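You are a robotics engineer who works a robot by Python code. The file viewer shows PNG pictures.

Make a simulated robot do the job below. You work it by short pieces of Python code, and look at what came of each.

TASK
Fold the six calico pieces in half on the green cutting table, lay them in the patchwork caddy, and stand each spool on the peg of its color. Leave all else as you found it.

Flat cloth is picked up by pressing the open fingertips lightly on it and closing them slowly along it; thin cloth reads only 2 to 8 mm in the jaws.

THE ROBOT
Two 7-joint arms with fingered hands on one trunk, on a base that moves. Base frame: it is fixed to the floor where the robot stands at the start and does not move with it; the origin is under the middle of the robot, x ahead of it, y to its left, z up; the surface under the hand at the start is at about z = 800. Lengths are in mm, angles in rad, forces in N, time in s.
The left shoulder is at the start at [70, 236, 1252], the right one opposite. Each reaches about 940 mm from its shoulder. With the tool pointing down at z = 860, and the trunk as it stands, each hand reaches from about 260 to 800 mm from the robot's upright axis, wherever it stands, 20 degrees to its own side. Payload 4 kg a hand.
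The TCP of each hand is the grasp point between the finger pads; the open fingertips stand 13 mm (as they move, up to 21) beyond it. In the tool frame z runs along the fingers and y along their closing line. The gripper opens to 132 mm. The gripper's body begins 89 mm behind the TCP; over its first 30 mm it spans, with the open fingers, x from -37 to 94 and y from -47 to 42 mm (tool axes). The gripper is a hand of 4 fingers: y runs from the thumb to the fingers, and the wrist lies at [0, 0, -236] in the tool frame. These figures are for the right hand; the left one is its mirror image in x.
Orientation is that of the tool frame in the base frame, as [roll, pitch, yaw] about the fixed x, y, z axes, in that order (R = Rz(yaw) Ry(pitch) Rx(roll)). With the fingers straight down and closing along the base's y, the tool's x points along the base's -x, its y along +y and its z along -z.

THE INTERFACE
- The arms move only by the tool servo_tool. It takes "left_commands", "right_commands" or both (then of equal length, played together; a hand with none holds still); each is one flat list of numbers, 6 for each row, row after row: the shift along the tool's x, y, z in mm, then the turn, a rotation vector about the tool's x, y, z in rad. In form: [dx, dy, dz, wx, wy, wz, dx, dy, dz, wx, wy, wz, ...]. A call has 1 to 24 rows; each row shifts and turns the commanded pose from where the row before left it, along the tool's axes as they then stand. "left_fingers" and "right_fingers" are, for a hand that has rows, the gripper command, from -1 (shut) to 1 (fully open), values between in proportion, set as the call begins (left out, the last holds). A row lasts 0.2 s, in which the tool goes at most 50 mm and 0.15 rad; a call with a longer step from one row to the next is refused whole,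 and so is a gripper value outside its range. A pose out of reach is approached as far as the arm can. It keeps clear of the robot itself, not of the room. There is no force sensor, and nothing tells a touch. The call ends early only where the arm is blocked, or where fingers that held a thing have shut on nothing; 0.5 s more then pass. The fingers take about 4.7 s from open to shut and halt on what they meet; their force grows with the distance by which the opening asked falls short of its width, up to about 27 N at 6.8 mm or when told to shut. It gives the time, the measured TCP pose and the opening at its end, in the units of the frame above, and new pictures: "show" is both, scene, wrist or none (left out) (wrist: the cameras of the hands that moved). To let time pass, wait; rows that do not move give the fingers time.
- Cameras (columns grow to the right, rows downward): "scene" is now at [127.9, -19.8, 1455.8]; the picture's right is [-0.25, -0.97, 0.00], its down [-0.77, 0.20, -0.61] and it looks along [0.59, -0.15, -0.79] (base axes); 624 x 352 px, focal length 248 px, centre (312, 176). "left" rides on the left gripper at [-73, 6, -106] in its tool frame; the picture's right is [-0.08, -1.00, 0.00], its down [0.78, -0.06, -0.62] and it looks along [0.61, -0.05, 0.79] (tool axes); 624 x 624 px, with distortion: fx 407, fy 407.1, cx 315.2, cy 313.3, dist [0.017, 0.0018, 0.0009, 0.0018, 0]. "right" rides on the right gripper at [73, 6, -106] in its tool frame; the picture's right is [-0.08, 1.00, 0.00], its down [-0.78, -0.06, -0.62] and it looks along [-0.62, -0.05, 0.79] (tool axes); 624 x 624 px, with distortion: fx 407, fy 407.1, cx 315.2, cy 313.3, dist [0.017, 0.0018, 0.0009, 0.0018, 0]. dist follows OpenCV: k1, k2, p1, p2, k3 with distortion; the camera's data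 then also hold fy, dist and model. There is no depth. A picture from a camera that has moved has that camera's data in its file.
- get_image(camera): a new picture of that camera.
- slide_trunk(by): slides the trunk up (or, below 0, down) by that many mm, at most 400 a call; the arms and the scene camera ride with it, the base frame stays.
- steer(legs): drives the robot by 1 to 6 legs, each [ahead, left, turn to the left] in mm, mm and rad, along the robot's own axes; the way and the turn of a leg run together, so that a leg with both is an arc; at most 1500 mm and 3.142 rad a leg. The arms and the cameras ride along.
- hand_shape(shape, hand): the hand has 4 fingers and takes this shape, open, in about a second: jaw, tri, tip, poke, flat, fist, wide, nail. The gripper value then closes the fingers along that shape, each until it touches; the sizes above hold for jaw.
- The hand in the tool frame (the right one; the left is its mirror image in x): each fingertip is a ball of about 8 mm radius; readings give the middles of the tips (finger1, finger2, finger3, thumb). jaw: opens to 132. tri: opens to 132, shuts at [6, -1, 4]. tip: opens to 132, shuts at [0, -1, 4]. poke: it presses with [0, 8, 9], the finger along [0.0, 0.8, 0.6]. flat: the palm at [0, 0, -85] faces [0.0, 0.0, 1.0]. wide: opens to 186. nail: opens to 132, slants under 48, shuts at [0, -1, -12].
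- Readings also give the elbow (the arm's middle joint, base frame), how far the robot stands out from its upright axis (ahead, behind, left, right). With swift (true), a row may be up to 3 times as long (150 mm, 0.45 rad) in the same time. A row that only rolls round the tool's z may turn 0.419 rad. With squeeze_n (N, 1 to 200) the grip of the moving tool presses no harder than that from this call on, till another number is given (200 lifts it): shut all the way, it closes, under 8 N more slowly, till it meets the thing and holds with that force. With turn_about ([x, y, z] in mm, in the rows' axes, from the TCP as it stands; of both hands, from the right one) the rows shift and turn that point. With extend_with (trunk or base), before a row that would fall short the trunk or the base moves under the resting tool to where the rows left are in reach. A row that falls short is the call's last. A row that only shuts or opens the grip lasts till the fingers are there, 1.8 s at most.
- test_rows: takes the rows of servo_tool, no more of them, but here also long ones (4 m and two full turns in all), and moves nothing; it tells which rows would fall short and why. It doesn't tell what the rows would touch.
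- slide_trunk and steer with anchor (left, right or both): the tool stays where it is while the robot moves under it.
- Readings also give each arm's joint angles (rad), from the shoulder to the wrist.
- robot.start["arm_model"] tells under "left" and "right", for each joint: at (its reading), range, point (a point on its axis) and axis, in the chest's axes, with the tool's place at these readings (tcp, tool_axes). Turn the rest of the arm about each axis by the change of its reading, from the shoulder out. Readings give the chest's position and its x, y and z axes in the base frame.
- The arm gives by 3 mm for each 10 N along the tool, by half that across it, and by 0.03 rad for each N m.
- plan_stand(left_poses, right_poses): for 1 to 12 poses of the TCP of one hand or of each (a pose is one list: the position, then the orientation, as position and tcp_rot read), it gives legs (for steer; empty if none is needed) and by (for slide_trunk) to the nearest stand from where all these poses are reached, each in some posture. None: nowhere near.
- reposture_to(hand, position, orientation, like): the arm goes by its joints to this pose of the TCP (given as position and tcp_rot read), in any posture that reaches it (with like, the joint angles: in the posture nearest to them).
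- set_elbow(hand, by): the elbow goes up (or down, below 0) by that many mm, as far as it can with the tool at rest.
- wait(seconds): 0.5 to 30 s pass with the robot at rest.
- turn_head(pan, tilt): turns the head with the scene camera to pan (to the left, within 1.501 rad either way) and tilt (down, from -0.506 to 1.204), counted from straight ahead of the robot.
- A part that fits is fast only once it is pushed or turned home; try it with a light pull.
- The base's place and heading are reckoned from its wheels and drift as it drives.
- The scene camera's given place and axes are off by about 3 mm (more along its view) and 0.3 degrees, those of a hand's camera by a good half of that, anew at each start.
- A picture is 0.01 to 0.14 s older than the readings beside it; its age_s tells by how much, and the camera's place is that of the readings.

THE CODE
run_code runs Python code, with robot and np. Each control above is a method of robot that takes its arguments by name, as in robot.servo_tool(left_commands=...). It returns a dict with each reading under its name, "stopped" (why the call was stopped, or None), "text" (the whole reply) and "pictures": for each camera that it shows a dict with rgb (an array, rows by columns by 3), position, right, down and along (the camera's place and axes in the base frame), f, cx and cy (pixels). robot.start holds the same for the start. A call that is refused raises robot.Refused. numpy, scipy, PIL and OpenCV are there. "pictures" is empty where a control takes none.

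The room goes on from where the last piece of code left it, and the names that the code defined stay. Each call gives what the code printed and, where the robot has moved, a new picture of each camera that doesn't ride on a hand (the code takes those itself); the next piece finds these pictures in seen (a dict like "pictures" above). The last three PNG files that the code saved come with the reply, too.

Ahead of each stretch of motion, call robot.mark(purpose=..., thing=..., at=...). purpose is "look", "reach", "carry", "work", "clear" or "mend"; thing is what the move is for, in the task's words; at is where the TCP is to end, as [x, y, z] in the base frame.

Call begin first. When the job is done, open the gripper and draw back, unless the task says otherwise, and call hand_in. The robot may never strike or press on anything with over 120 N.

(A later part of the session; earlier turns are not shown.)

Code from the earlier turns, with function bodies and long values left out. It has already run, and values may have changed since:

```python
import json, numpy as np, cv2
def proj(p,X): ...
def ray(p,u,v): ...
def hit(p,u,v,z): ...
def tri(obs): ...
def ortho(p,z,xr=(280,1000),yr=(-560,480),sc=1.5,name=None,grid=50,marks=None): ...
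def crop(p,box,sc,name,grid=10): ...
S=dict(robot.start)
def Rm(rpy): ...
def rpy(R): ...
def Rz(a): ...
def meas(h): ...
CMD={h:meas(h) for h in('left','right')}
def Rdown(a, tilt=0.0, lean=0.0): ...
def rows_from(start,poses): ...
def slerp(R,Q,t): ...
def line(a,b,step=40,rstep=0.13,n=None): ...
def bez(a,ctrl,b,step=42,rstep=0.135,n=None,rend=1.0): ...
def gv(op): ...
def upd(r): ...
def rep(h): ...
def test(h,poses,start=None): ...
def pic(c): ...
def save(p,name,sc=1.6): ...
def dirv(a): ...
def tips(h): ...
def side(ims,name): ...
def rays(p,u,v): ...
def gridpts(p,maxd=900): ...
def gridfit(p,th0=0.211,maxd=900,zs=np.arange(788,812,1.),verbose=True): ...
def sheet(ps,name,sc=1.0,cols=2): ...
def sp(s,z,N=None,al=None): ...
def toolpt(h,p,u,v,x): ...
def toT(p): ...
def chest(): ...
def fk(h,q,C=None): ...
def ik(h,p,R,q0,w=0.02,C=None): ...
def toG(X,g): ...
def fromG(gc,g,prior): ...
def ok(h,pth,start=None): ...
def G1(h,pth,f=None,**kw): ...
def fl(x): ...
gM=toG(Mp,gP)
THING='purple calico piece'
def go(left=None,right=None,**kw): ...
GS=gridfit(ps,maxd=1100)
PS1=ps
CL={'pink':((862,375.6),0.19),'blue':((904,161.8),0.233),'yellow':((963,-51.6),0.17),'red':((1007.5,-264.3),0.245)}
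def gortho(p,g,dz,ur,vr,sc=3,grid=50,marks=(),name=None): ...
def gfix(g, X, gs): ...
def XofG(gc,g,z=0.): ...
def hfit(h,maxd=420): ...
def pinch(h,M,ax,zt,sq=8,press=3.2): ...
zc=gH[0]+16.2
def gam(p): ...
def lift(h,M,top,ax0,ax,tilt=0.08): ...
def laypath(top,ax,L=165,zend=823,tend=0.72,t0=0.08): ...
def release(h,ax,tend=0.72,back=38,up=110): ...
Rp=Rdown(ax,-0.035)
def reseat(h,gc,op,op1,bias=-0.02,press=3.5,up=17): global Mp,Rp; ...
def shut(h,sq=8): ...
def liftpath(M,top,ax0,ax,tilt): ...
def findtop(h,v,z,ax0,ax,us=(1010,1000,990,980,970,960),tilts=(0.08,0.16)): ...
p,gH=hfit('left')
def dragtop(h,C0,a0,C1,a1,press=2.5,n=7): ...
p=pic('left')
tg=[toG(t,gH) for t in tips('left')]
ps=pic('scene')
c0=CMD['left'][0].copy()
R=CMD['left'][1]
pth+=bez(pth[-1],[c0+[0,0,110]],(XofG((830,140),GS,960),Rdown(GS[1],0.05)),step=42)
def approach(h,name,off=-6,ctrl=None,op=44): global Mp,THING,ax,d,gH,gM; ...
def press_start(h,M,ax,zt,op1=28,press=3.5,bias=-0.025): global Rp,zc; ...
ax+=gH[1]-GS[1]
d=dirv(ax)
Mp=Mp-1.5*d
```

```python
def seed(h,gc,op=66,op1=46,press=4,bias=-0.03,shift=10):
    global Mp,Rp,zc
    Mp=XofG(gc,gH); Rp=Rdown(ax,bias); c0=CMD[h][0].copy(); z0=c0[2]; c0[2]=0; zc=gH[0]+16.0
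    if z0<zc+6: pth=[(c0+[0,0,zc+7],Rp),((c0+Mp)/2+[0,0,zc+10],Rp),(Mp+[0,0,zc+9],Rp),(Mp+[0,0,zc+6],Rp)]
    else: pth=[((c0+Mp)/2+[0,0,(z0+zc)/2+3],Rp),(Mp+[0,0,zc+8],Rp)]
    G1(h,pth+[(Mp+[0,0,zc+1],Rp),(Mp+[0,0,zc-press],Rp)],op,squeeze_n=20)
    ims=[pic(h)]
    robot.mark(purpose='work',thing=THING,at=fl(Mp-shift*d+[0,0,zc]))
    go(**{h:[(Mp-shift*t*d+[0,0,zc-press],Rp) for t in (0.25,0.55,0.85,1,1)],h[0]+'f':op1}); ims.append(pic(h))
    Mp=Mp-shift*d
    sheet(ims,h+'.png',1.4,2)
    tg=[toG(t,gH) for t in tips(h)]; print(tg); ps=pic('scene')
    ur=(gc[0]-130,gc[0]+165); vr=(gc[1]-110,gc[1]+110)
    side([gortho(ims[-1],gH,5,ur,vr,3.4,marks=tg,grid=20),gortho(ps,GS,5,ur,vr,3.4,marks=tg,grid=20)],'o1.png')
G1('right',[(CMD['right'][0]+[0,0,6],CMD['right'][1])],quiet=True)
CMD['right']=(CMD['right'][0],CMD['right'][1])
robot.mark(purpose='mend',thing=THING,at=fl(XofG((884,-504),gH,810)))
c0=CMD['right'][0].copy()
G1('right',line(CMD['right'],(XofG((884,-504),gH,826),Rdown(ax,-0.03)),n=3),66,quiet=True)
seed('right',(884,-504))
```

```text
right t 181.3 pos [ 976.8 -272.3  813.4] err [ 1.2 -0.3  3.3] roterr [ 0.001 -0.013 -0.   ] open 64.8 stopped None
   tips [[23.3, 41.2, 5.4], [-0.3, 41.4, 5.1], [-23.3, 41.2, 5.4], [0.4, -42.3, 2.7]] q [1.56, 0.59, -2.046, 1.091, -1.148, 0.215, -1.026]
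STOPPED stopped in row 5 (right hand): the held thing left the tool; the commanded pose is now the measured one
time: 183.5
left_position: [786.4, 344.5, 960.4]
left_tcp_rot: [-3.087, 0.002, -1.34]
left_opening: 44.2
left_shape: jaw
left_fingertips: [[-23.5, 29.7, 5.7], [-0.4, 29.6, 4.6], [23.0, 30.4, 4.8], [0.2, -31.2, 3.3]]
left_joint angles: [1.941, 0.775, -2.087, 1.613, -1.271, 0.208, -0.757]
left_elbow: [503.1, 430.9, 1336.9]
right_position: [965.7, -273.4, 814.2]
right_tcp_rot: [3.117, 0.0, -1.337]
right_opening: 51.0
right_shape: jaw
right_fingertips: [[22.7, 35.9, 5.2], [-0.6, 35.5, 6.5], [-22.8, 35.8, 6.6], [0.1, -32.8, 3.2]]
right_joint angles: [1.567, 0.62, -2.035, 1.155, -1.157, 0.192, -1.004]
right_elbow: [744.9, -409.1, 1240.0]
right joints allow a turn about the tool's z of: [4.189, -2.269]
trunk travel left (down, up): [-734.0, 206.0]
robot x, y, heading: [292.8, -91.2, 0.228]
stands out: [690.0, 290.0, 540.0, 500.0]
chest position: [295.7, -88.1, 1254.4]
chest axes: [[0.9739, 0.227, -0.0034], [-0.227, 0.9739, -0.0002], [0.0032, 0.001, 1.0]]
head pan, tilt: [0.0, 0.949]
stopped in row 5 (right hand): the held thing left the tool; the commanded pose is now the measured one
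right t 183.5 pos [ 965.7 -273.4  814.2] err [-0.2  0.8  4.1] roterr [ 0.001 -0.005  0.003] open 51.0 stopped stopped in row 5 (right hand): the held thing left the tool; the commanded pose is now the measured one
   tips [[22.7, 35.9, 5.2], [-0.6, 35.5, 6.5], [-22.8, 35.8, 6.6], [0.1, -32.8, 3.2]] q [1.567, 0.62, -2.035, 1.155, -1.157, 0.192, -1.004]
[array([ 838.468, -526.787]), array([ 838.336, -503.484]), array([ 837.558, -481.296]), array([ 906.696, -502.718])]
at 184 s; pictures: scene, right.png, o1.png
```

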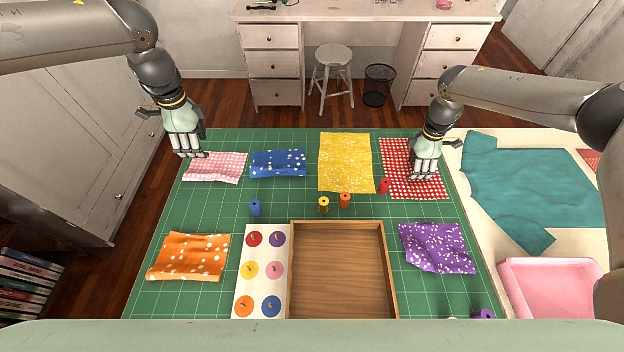

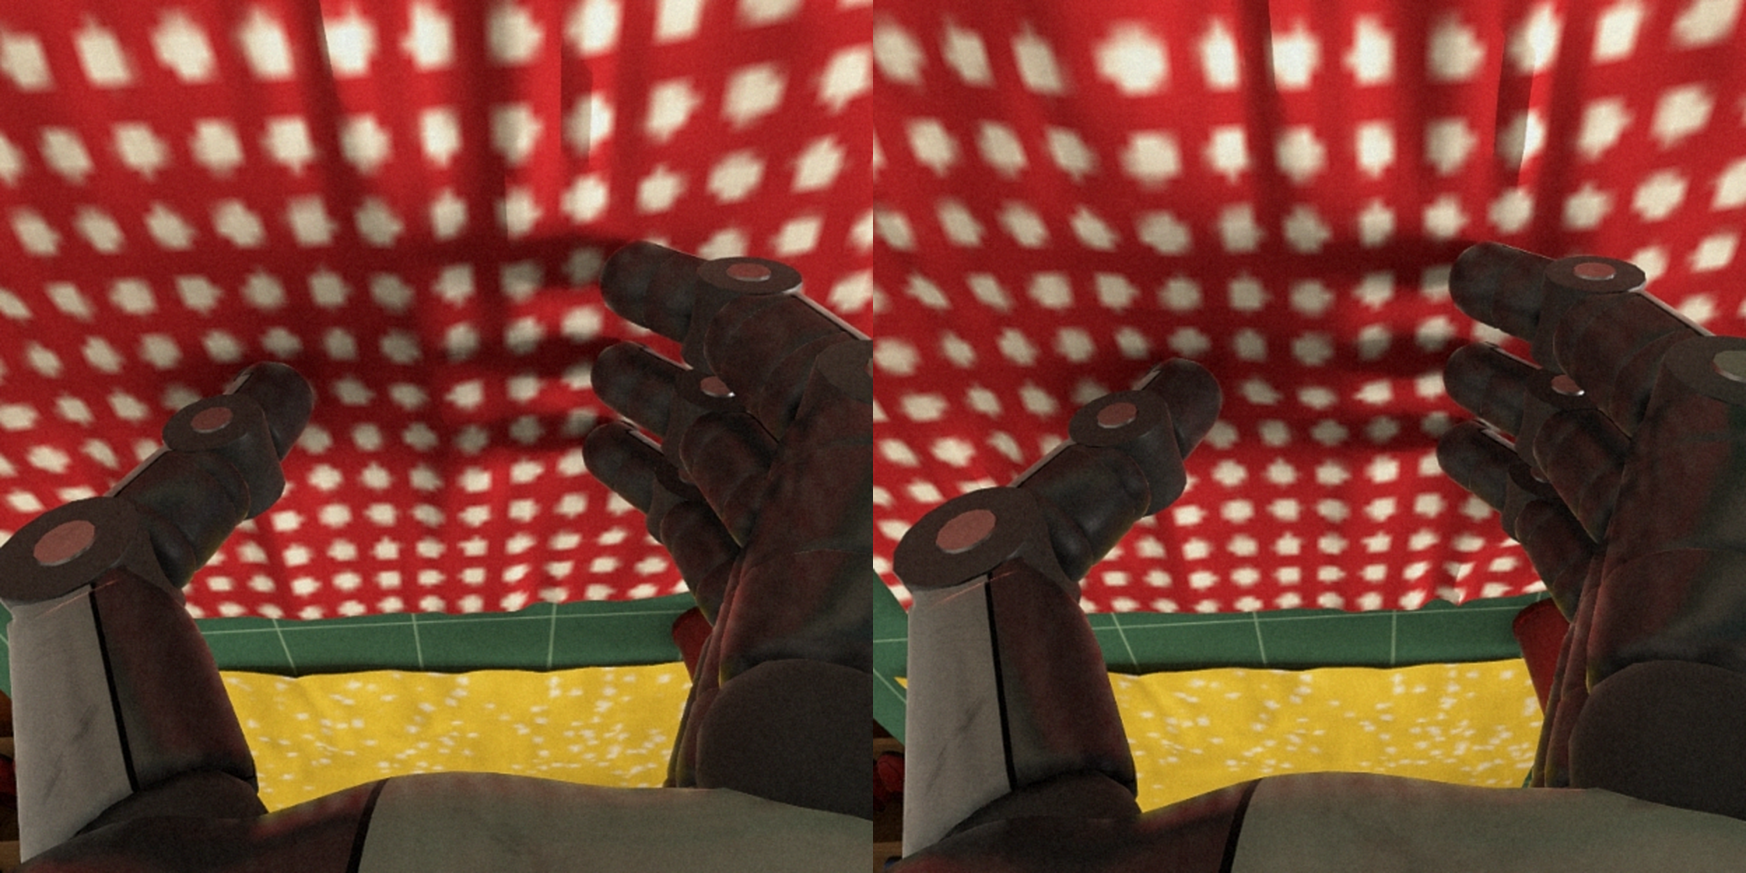

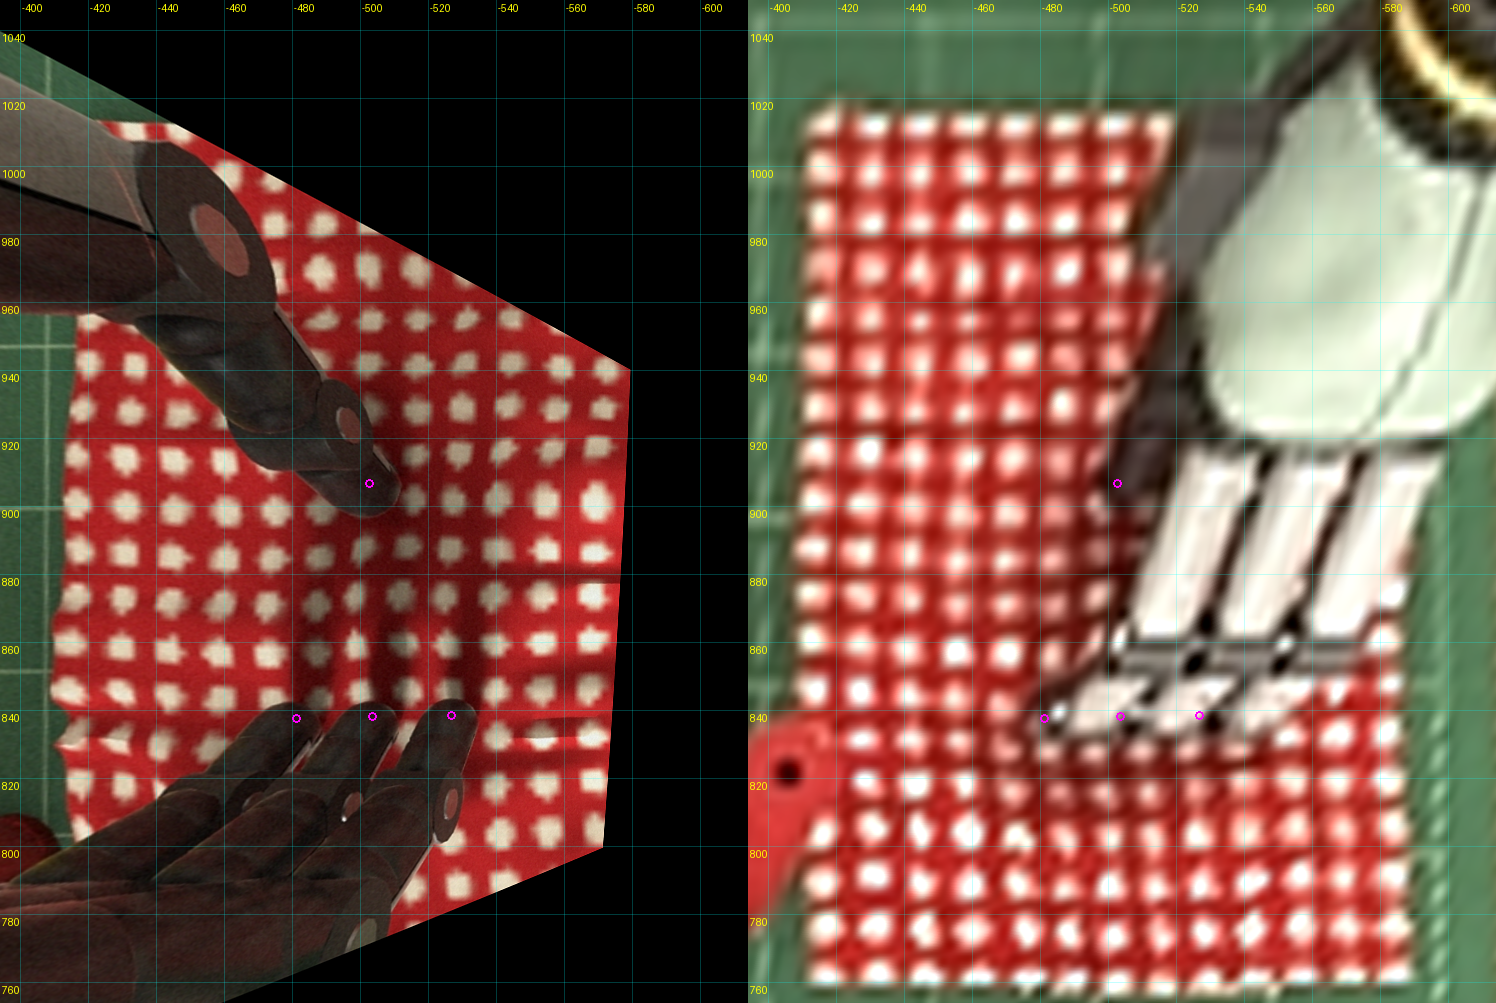

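```python
robot.mark(purpose='mend',thing=THING,at=fl(XofG((872,-502),gH,810)))
G1('right',[(CMD['right'][0]+[0,0,6],Rdown(ax,-0.02))],quiet=True)
seed('right',(872,-502),op=72,op1=44,press=5.5,bias=-0.012,shift=0)
```

```text
right t 185.8 pos [ 965.  -272.6  813.2] err [ 1.5 -0.1  4.6] roterr [-0.002  0.001  0.001] open 70.5 stopped None
   tips [[23.0, 44.2, 4.7], [0.7, 43.8, 4.4], [-23.1, 43.9, 5.4], [-0.3, -43.5, 3.3]] q [1.562, 0.627, -2.03, 1.166, -1.148, 0.176, -0.997]
STOPPED stopped in row 5 (right hand): the held thing left the tool; the commanded pose is now the measured one
time: 188.5
left_position: [787.1, 345.0, 960.2]
left_tcp_rot: [-3.087, 0.002, -1.34]
left_opening: 44.2
left_shape: jaw
left_fingertips: [[-23.5, 29.7, 5.7], [-0.4, 29.6, 4.6], [23.0, 30.4, 4.8], [0.2, -31.2, 3.3]]
left_joint angles: [1.941, 0.775, -2.087, 1.613, -1.271, 0.208, -0.759]
left_elbow: [503.9, 431.1, 1337.1]
right_position: [964.2, -273.5, 814.3]
right_tcp_rot: [3.117, -0.007, -1.342]
right_opening: 46.8
right_shape: jaw
right_fingertips: [[23.5, 29.2, 5.5], [-0.5, 32.5, 5.6], [-23.1, 33.8, 5.5], [-0.2, -34.2, 3.2]]
right_joint angles: [1.567, 0.625, -2.03, 1.169, -1.162, 0.178, -0.991]
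right_elbow: [745.2, -411.0, 1240.1]
right joints allow a turn about the tool's z of: [4.189, -2.269]
trunk travel left (down, up): [-734.0, 206.0]
robot x, y, heading: [293.0, -91.2, 0.228]
stands out: [690.0, 290.0, 540.0, 500.0]
chest position: [296.2, -87.9, 1254.3]
chest axes: [[0.9738, 0.2273, -0.0037], [-0.2273, 0.9738, -0.0004], [0.0035, 0.0012, 1.0]]
head pan, tilt: [0.0, 0.949]
stopped in row 5 (right hand): the held thing left the tool; the commanded pose is now the measured one
right t 188.5 pos [ 964.2 -273.5  814.3] err [ 0.7 -1.   5.7] roterr [-0.01   0.011 -0.002] open 46.8 stopped stopped in row 5 (right hand): the held thing left the tool; the commanded pose is now the measured one
   tips [[23.5, 29.2, 5.5], [-0.5, 32.5, 5.6], [-23.1, 33.8, 5.5], [-0.2, -34.2, 3.2]] q [1.567, 0.625, -2.03, 1.169, -1.162, 0.178, -0.991]
[array([ 843.567, -527.113]), array([ 839.871, -503.171]), array([ 838.203, -480.595]), array([ 906.606, -502.368])]
at 189 s; pictures: scene, right.png, o1.png
```

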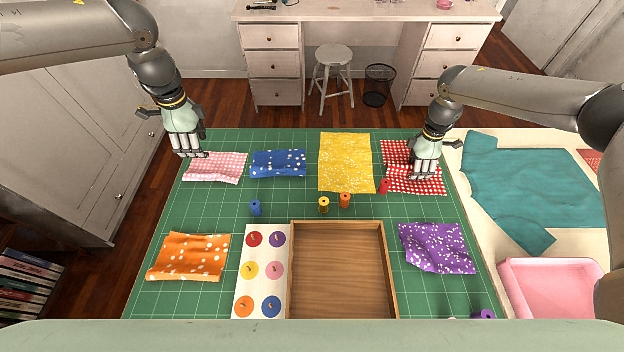

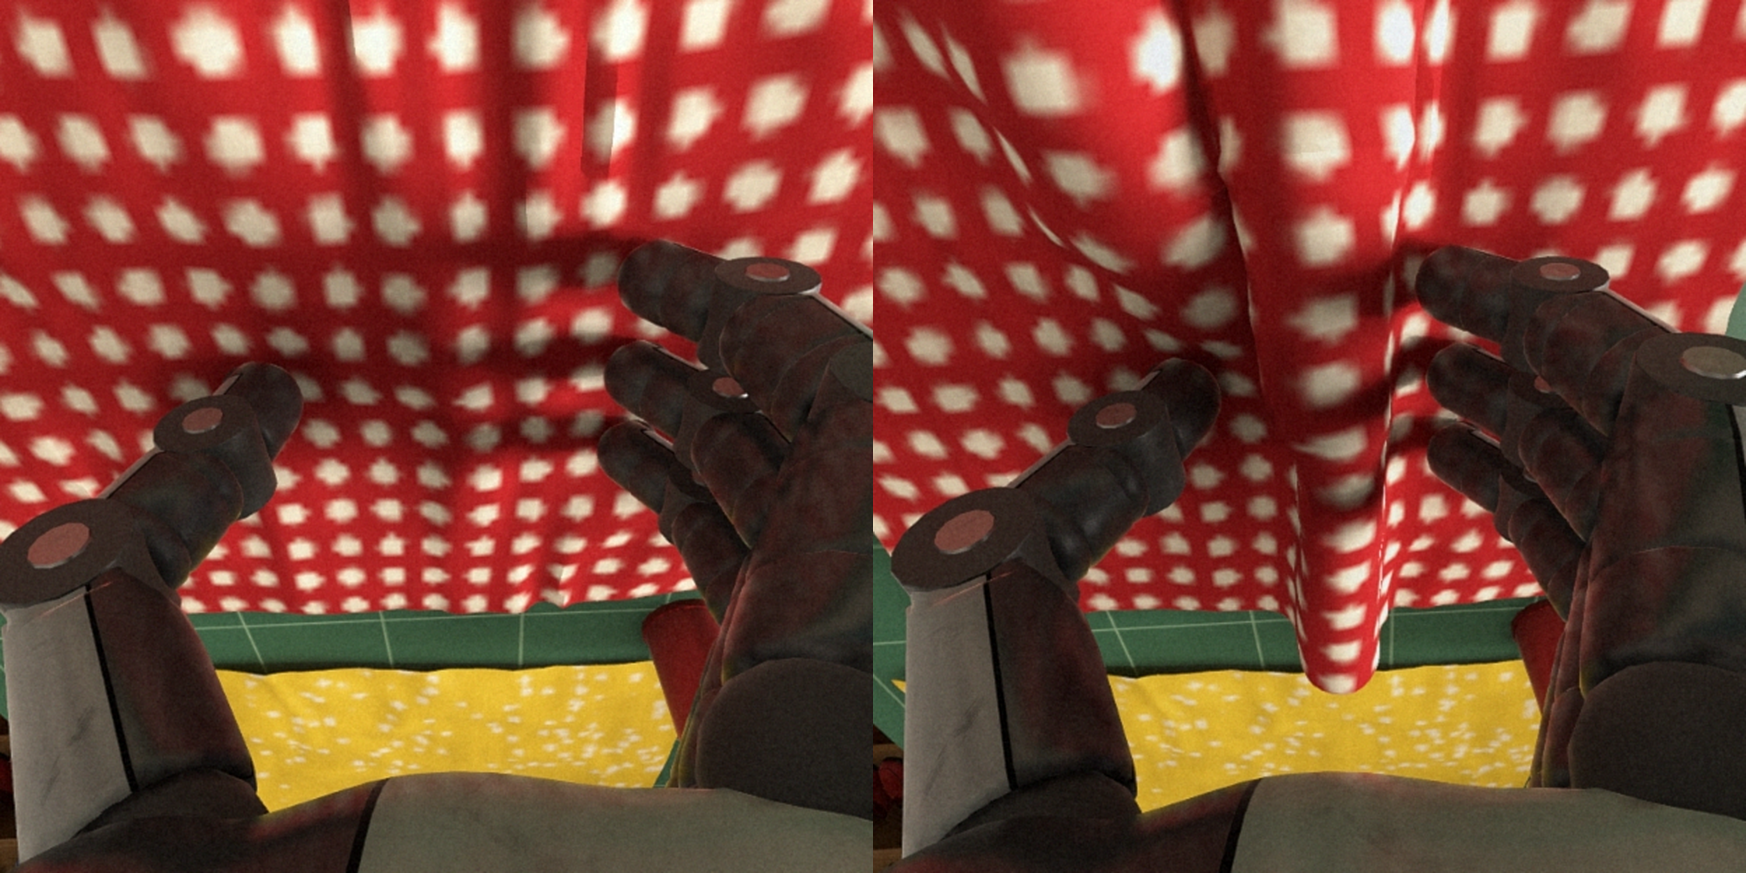

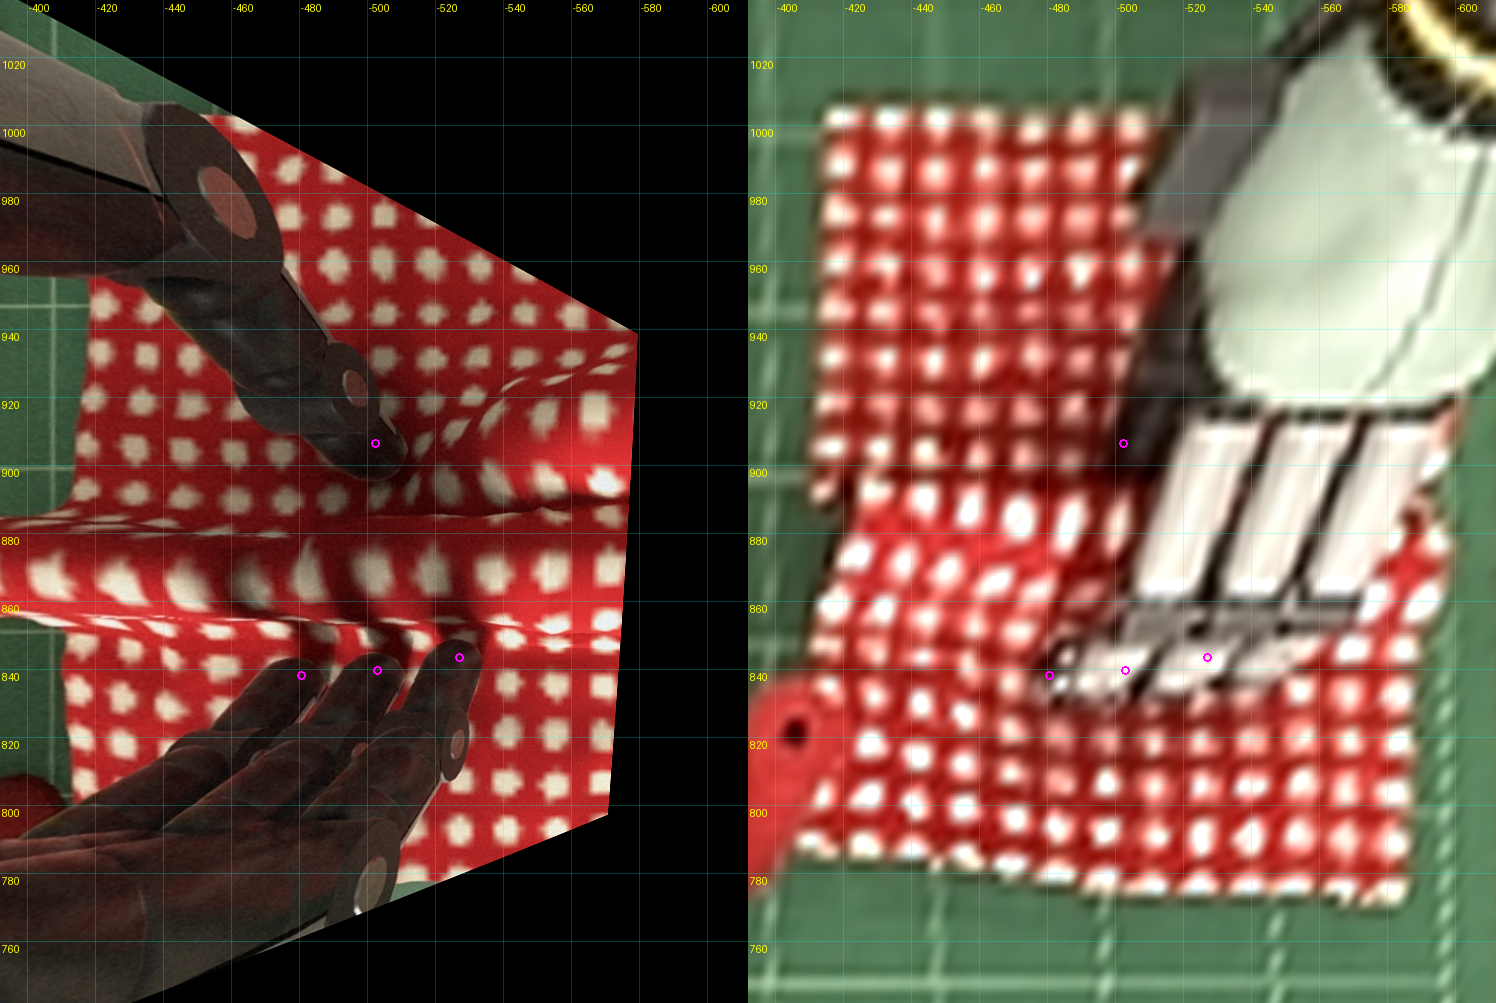

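```python
robot.mark(purpose='work',thing=THING,at=fl(XofG((882,-502),gH,810)))
reseat('right',(882,-502),54,18,bias=-0.012,press=4,up=12)
```

```text
right t 190.9 pos [ 974.1 -270.7  813.4] err [ 0.8 -0.3  3.3] roterr [ 0.001 -0.003 -0.002] open 54.0 stopped None
   tips [[23.4, 34.7, 4.3], [0.1, 34.7, 4.9], [-23.1, 34.2, 5.0], [0.2, -35.9, 3.1]] q [1.557, 0.606, -2.026, 1.119, -1.148, 0.19, -1.014]
STOPPED stopped in row 1 (right hand): the held thing left the tool; the commanded pose is now the measured one
time: 193.1
left_position: [787.6, 344.7, 960.0]
left_tcp_rot: [-3.088, 0.001, -1.34]
left_opening: 44.2
left_shape: jaw
left_fingertips: [[-23.5, 29.7, 5.7], [-0.4, 29.6, 4.6], [23.0, 30.4, 4.8], [0.2, -31.2, 3.3]]
left_joint angles: [1.943, 0.777, -2.087, 1.616, -1.271, 0.208, -0.757]
left_elbow: [502.9, 432.0, 1336.9]
right_position: [974.5, -270.5, 812.3]
right_tcp_rot: [3.119, -0.003, -1.346]
right_opening: 14.0
right_shape: jaw
right_fingertips: [[22.6, 13.1, 1.9], [0.2, 11.8, 3.8], [-22.8, 6.1, 1.9], [0.2, -4.6, -2.8]]
right_joint angles: [1.557, 0.597, -2.028, 1.11, -1.161, 0.197, -1.012]
right_elbow: [747.1, -401.0, 1237.1]
right joints allow a turn about the tool's z of: [4.189, -2.269]
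trunk travel left (down, up): [-734.0, 206.0]
robot x, y, heading: [293.0, -91.2, 0.228]
stands out: [680.0, 290.0, 540.0, 490.0]
chest position: [297.5, -88.0, 1254.4]
chest axes: [[0.9738, 0.2273, -0.0048], [-0.2273, 0.9738, 0.0], [0.0047, 0.0011, 1.0]]
head pan, tilt: [0.0, 0.949]
stopped in row 1 (right hand): the held thing left the tool; the commanded pose is now the measured one
right t 193.1 pos [ 974.5 -270.5  812.3] err [ 1.2 -0.1  2.2] roterr [-0.005  0.01  -0.006] open 14.0 stopped stopped in row 1 (right hand): the held thing left the tool; the commanded pose is now the measured one
   tips [[22.6, 13.1, 1.9], [0.2, 11.8, 3.8], [-22.8, 6.1, 1.9], [0.2, -4.6, -2.8]] q [1.557, 0.597, -2.028, 1.11, -1.161, 0.197, -1.012]
at 193 s; pictures: scene, right.png
```

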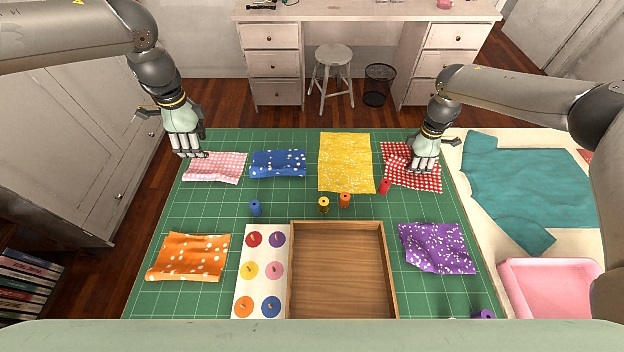

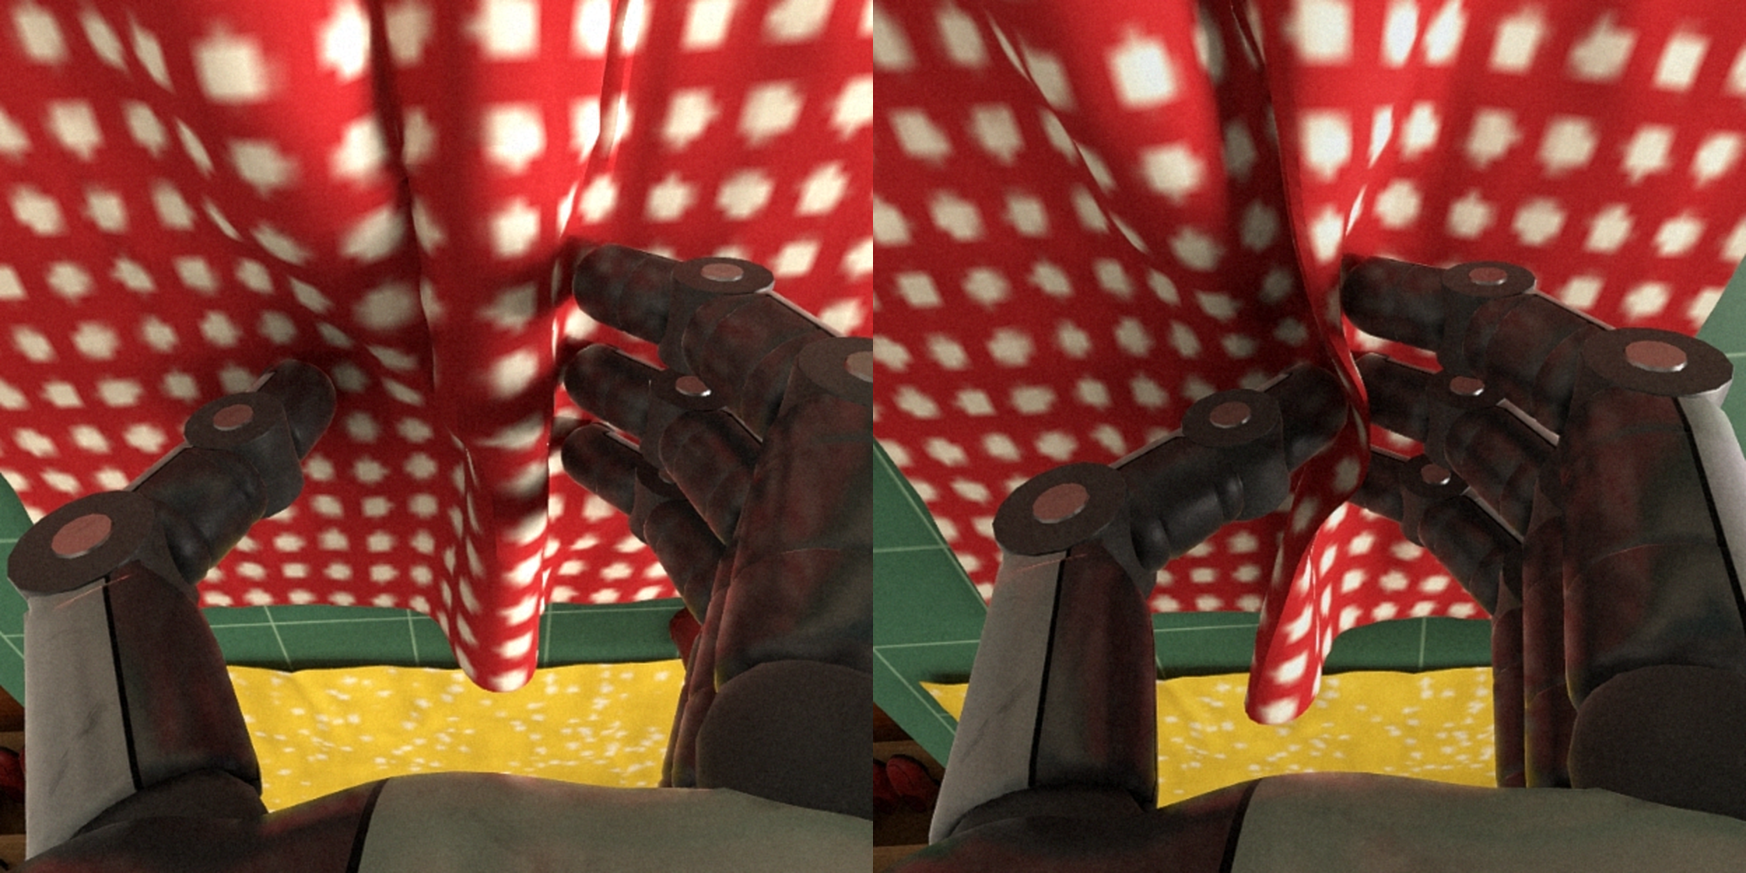

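```python
shut('right')
ax0=ax; ax=gH[1]; d=dirv(ax)
top,t0,pth,u=findtop('right',-502,960,ax0,ax); print(u,t0)
robot.mark(purpose='work',thing=THING,at=fl(top))
G1('right',pth)
p=pic('right'); save(p,'right.png',1.3)
ps=pic('scene'); crop(ps,(350,60,490,200),7,'scene.png')
```

```text
right t 195.9 pos [ 972.9 -270.6  814.4] err [-0.4 -0.2 -0. ] roterr [ 0.    -0.001  0.001] open 1.5 stopped None
   tips [[23.3, 10.3, 4.6], [-0.5, 9.5, 5.8], [-23.4, 3.2, 3.1], [-0.2, -6.8, 2.8]] q [1.562, 0.613, -2.025, 1.136, -1.154, 0.183, -1.011]
1010 0.08
right t 198.4 pos [1098.4 -242.2  961.1] err [0.  1.2 1.1] roterr [ 0.002 -0.001  0.   ] open 0.5 stopped None
   tips [[23.3, 10.3, 4.6], [-0.3, 11.0, 5.9], [-22.9, 2.8, 4.2], [-0.2, -6.8, 2.8]] q [1.7, 0.159, -2.56, 0.38, -1.117, 0.906, -1.133]
at 199 s; pictures: scene, right.png, scene.png
```

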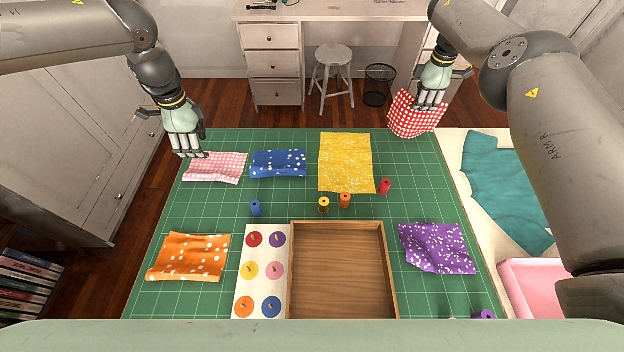

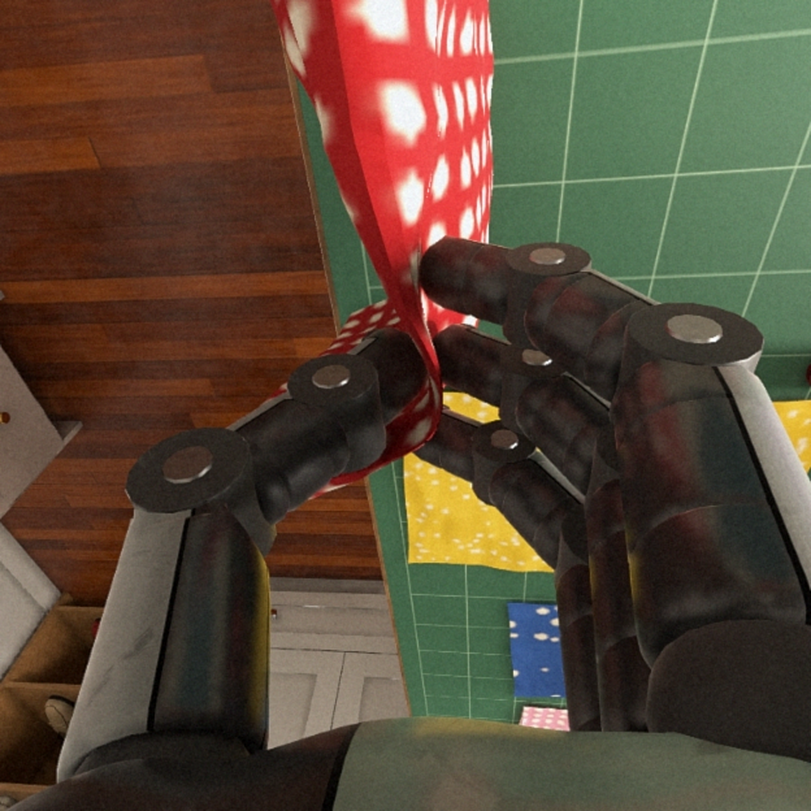

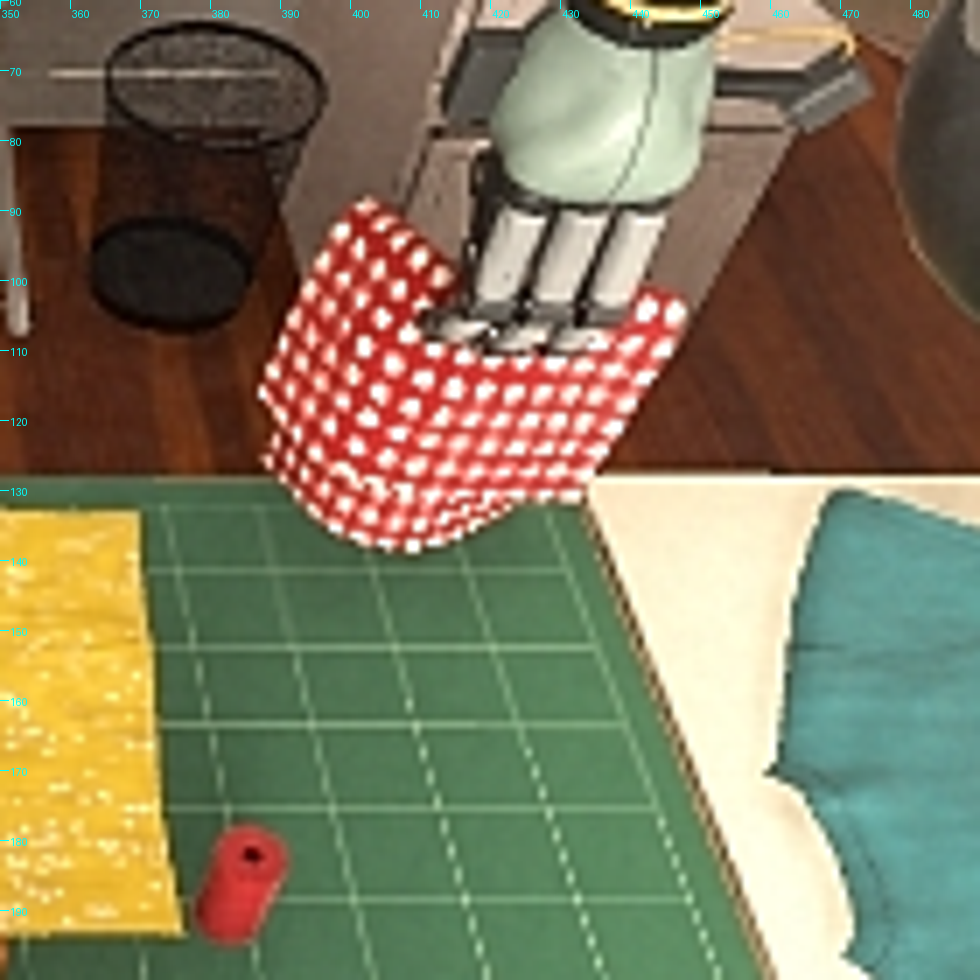

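```python
lay=laypath(top,ax,L=182,t0=t0,zend=824)
robot.mark(purpose='work',thing=THING,at=fl(lay[-1][0]))
G1('right',lay); print(S['right_elbow'])
p=pic('right'); save(p,'right.png',1.3)
ps=pic('scene'); gortho(ps,GS,4,(720,1050),(-630,-370),3,name='o1.png')
```

```text
right t 201.6 pos [ 919.5 -282.   824.7] err [-1.  -0.2  0.7] roterr [ 0.    -0.001  0.005] open 0.5 stopped None
   tips [[23.3, 10.3, 4.6], [-0.3, 11.0, 5.9], [-22.7, 2.9, 2.8], [-0.2, -6.8, 2.8]] q [1.447, 1.178, -2.11, 2.005, -0.288, -0.721, -1.169]
[633.8, -570.0, 1219.0]
at 202 s; pictures: scene, right.png, o1.png
```

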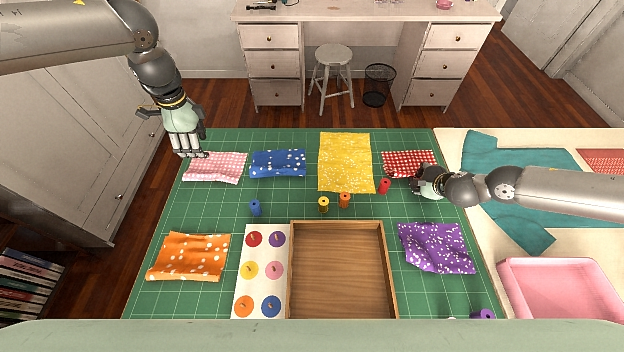

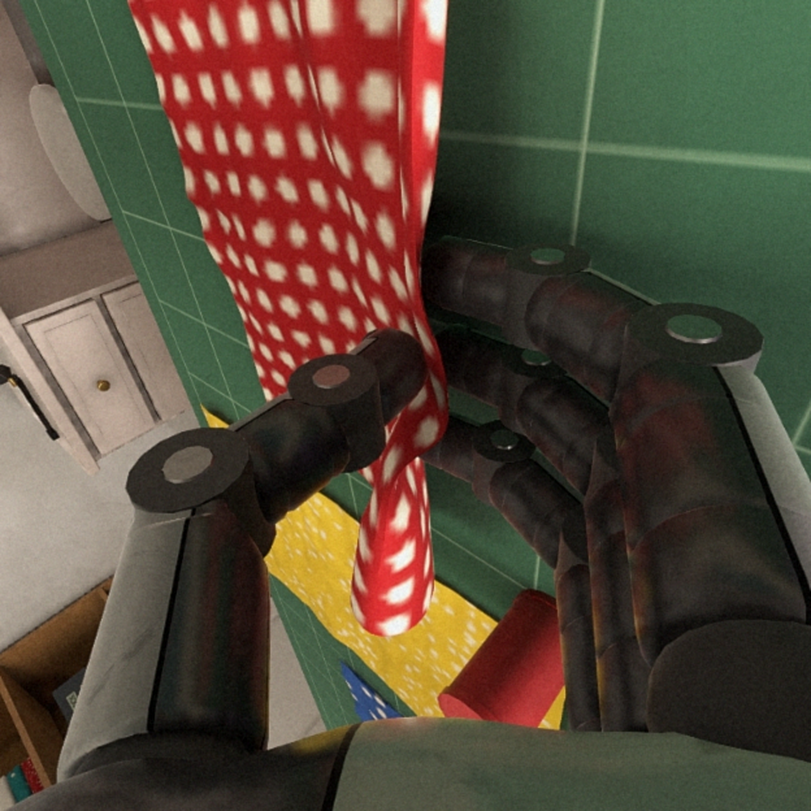

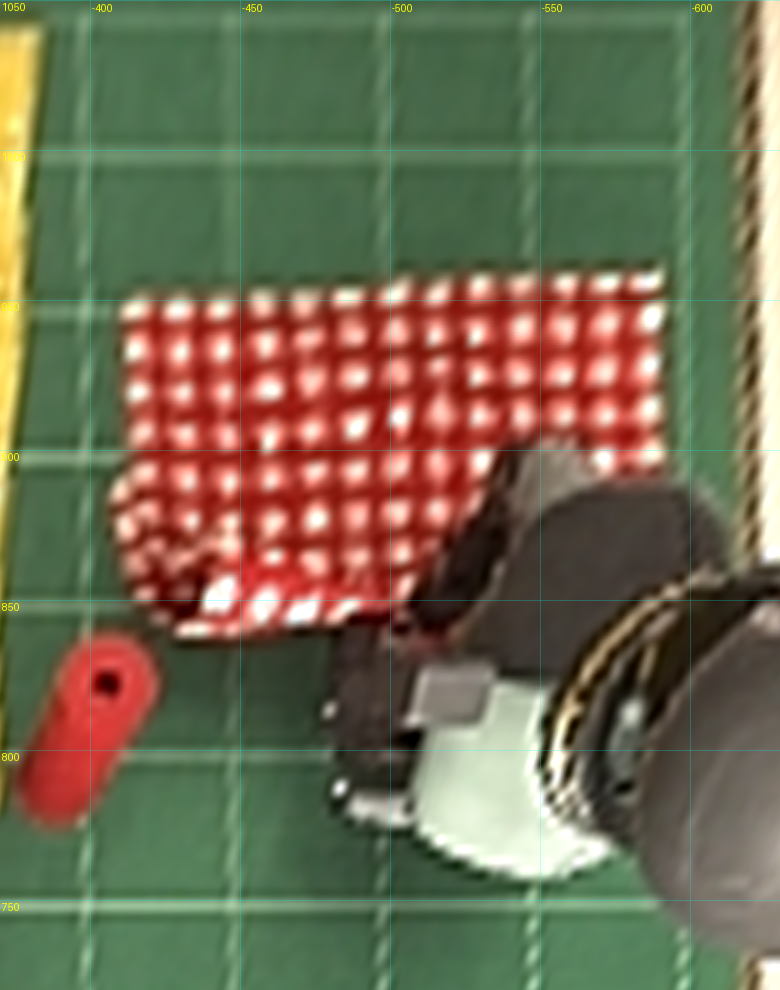

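```python
def letgo(h,gc,z=880,back=34,op=28):
    global gH
    e0=CMD[h][0].copy(); R=CMD[h][1]; k=back/34
    robot.mark(purpose='clear',thing=THING,at=fl(e0-back*d+[0,0,20]))
    pth=[(e0+[0,0,5],R),(e0-2*d+[0,0,8],R),(e0-12*k*d+[0,0,9],R),(e0-25*k*d+[0,0,12],R),(e0-34*k*d+[0,0,22],R)]
    c1=XofG(gc,gH)
    pth+=bez(pth[-1],[e0-36*k*d+[0,0,65],c1+[0,0,z+20]],(c1+[0,0,z],Rdown(ax,0.2)),n=6)
    G1(h,pth,op)
    p,gH=hfit(h); tg=[toG(t,gH) for t in tips(h)]; print(tg)
    ps=pic('scene'); ur=(gc[0]-130,gc[0]+110); vr=(gc[1]-120,gc[1]+120)
    side([gortho(p,gH,5,ur,vr,3.4,marks=tg,grid=20),gortho(ps,GS,5,ur,vr,3.4,marks=tg,grid=20)],'o1.png'); save(p,h+'.png',1.5)
letgo('right',(890,-502),z=890)
```

```text
right t 204.5 pos [ 980.5 -269.4  890.4] err [-0.6 -0.7  0.4] roterr [ 0.     0.005 -0.002] open 28.5 stopped None
   tips [[22.8, 21.4, 4.8], [0.4, 22.1, 4.6], [-22.9, 22.7, 4.8], [0.0, -23.5, 3.5]] q [1.696, 0.817, -1.951, 1.489, -1.134, -0.017, -0.874]
n 3782 z,th,u0,v0 [797.359   0.218  10.167 -22.692] med res 0.4
[array([ 868.52 , -525.248]), array([ 867.961, -502.843]), array([ 867.585, -479.54 ]), array([ 912.479, -502.785])]
at 204 s; pictures: scene, o1.png, right.png
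```

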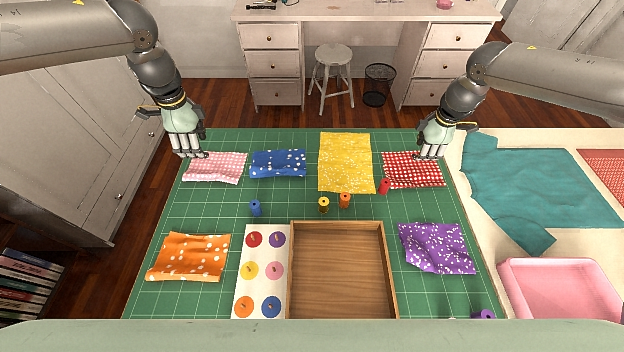

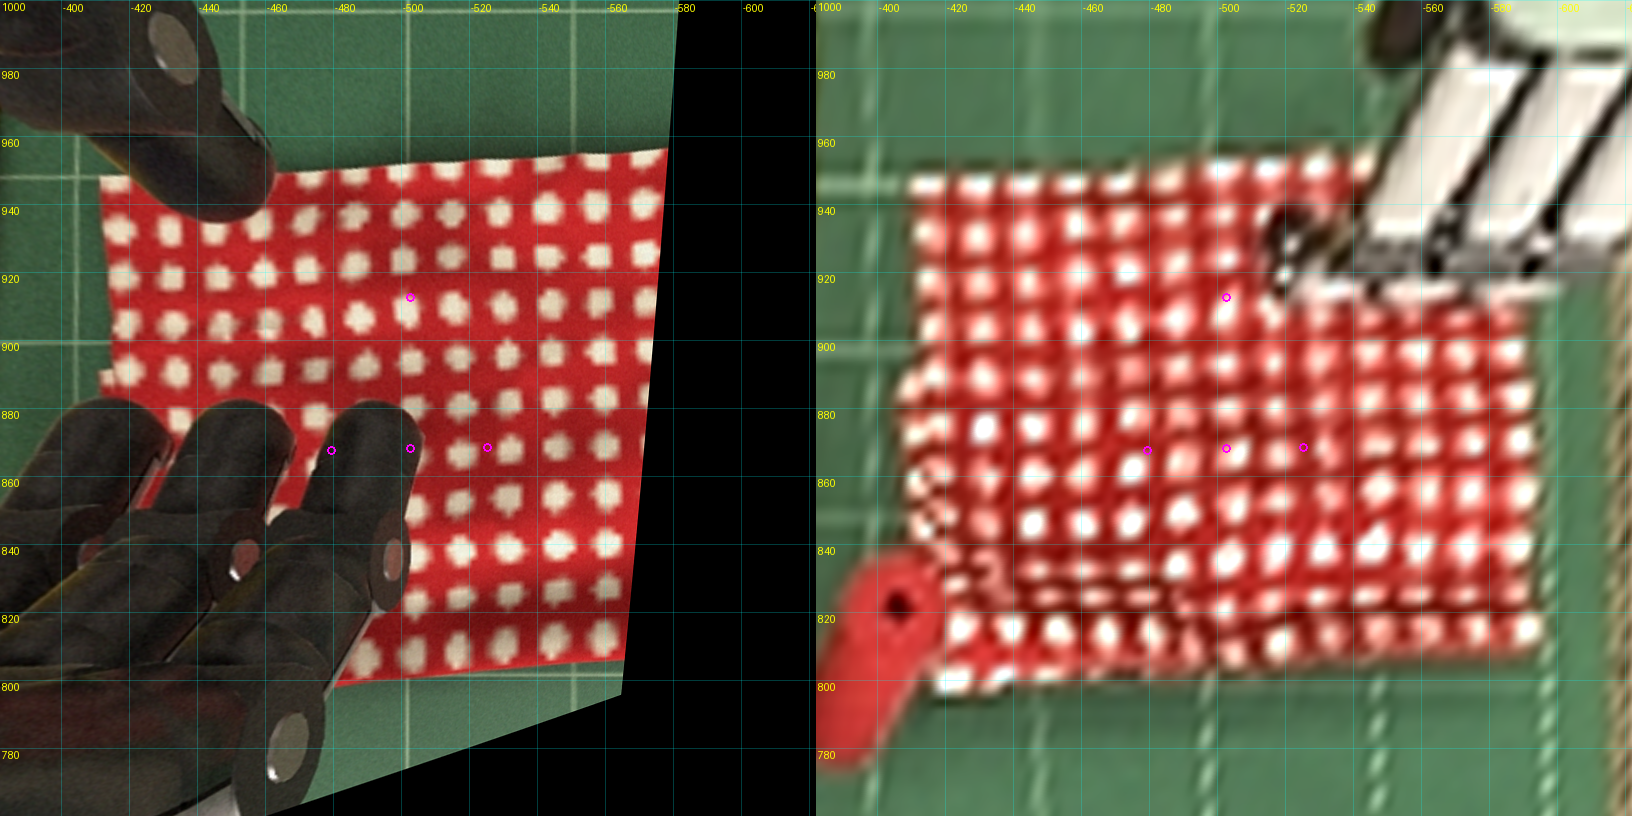

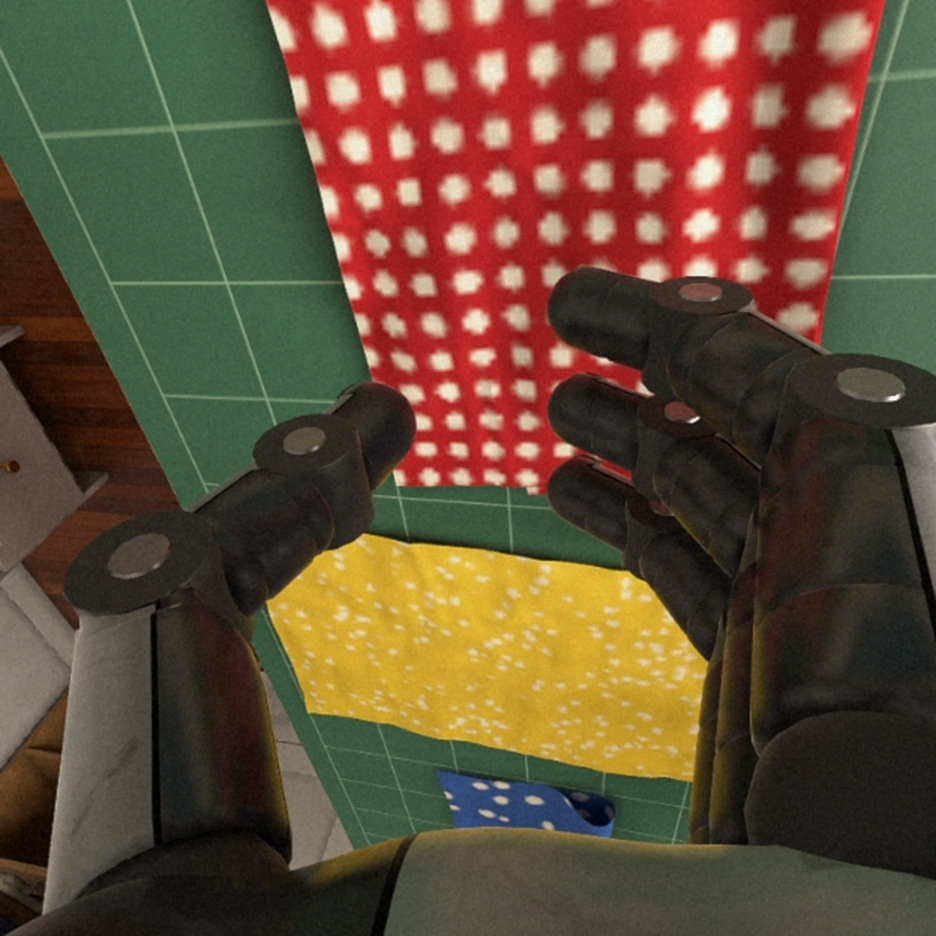

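```python
dragtop('right',(858,-502),-0.03,(812,-500),0.05,n=8)
def view(h,gc,ru=(-90,150)):
    p=pic(h); tg=[toG(t,gH) for t in tips(h)]; ps=pic('scene'); ur=(gc[0]+ru[0],gc[0]+ru[1]); vr=(gc[1]-120,gc[1]+120)
    side([gortho(p,gH,5,ur,vr,3.4,marks=tg,grid=20),gortho(ps,GS,5,ur,vr,3.4,marks=tg,grid=20)],'o1.png'); save(p,h+'.png',1.5)
view('right',(830,-502))
```

```text
right t 207.5 pos [ 925.1 -278.8  818. ] err [ 0.3 -0.8  1.5] roterr [-0.    -0.006  0.004] open 27.8 stopped None
   tips [[22.8, 21.3, 5.0], [0.4, 22.1, 4.6], [-22.9, 21.2, 4.3], [0.0, -23.5, 3.5]] q [1.581, 0.908, -2.002, 1.656, -0.988, -0.164, -0.888]
at 207 s; pictures: scene, o1.png, right.png
```

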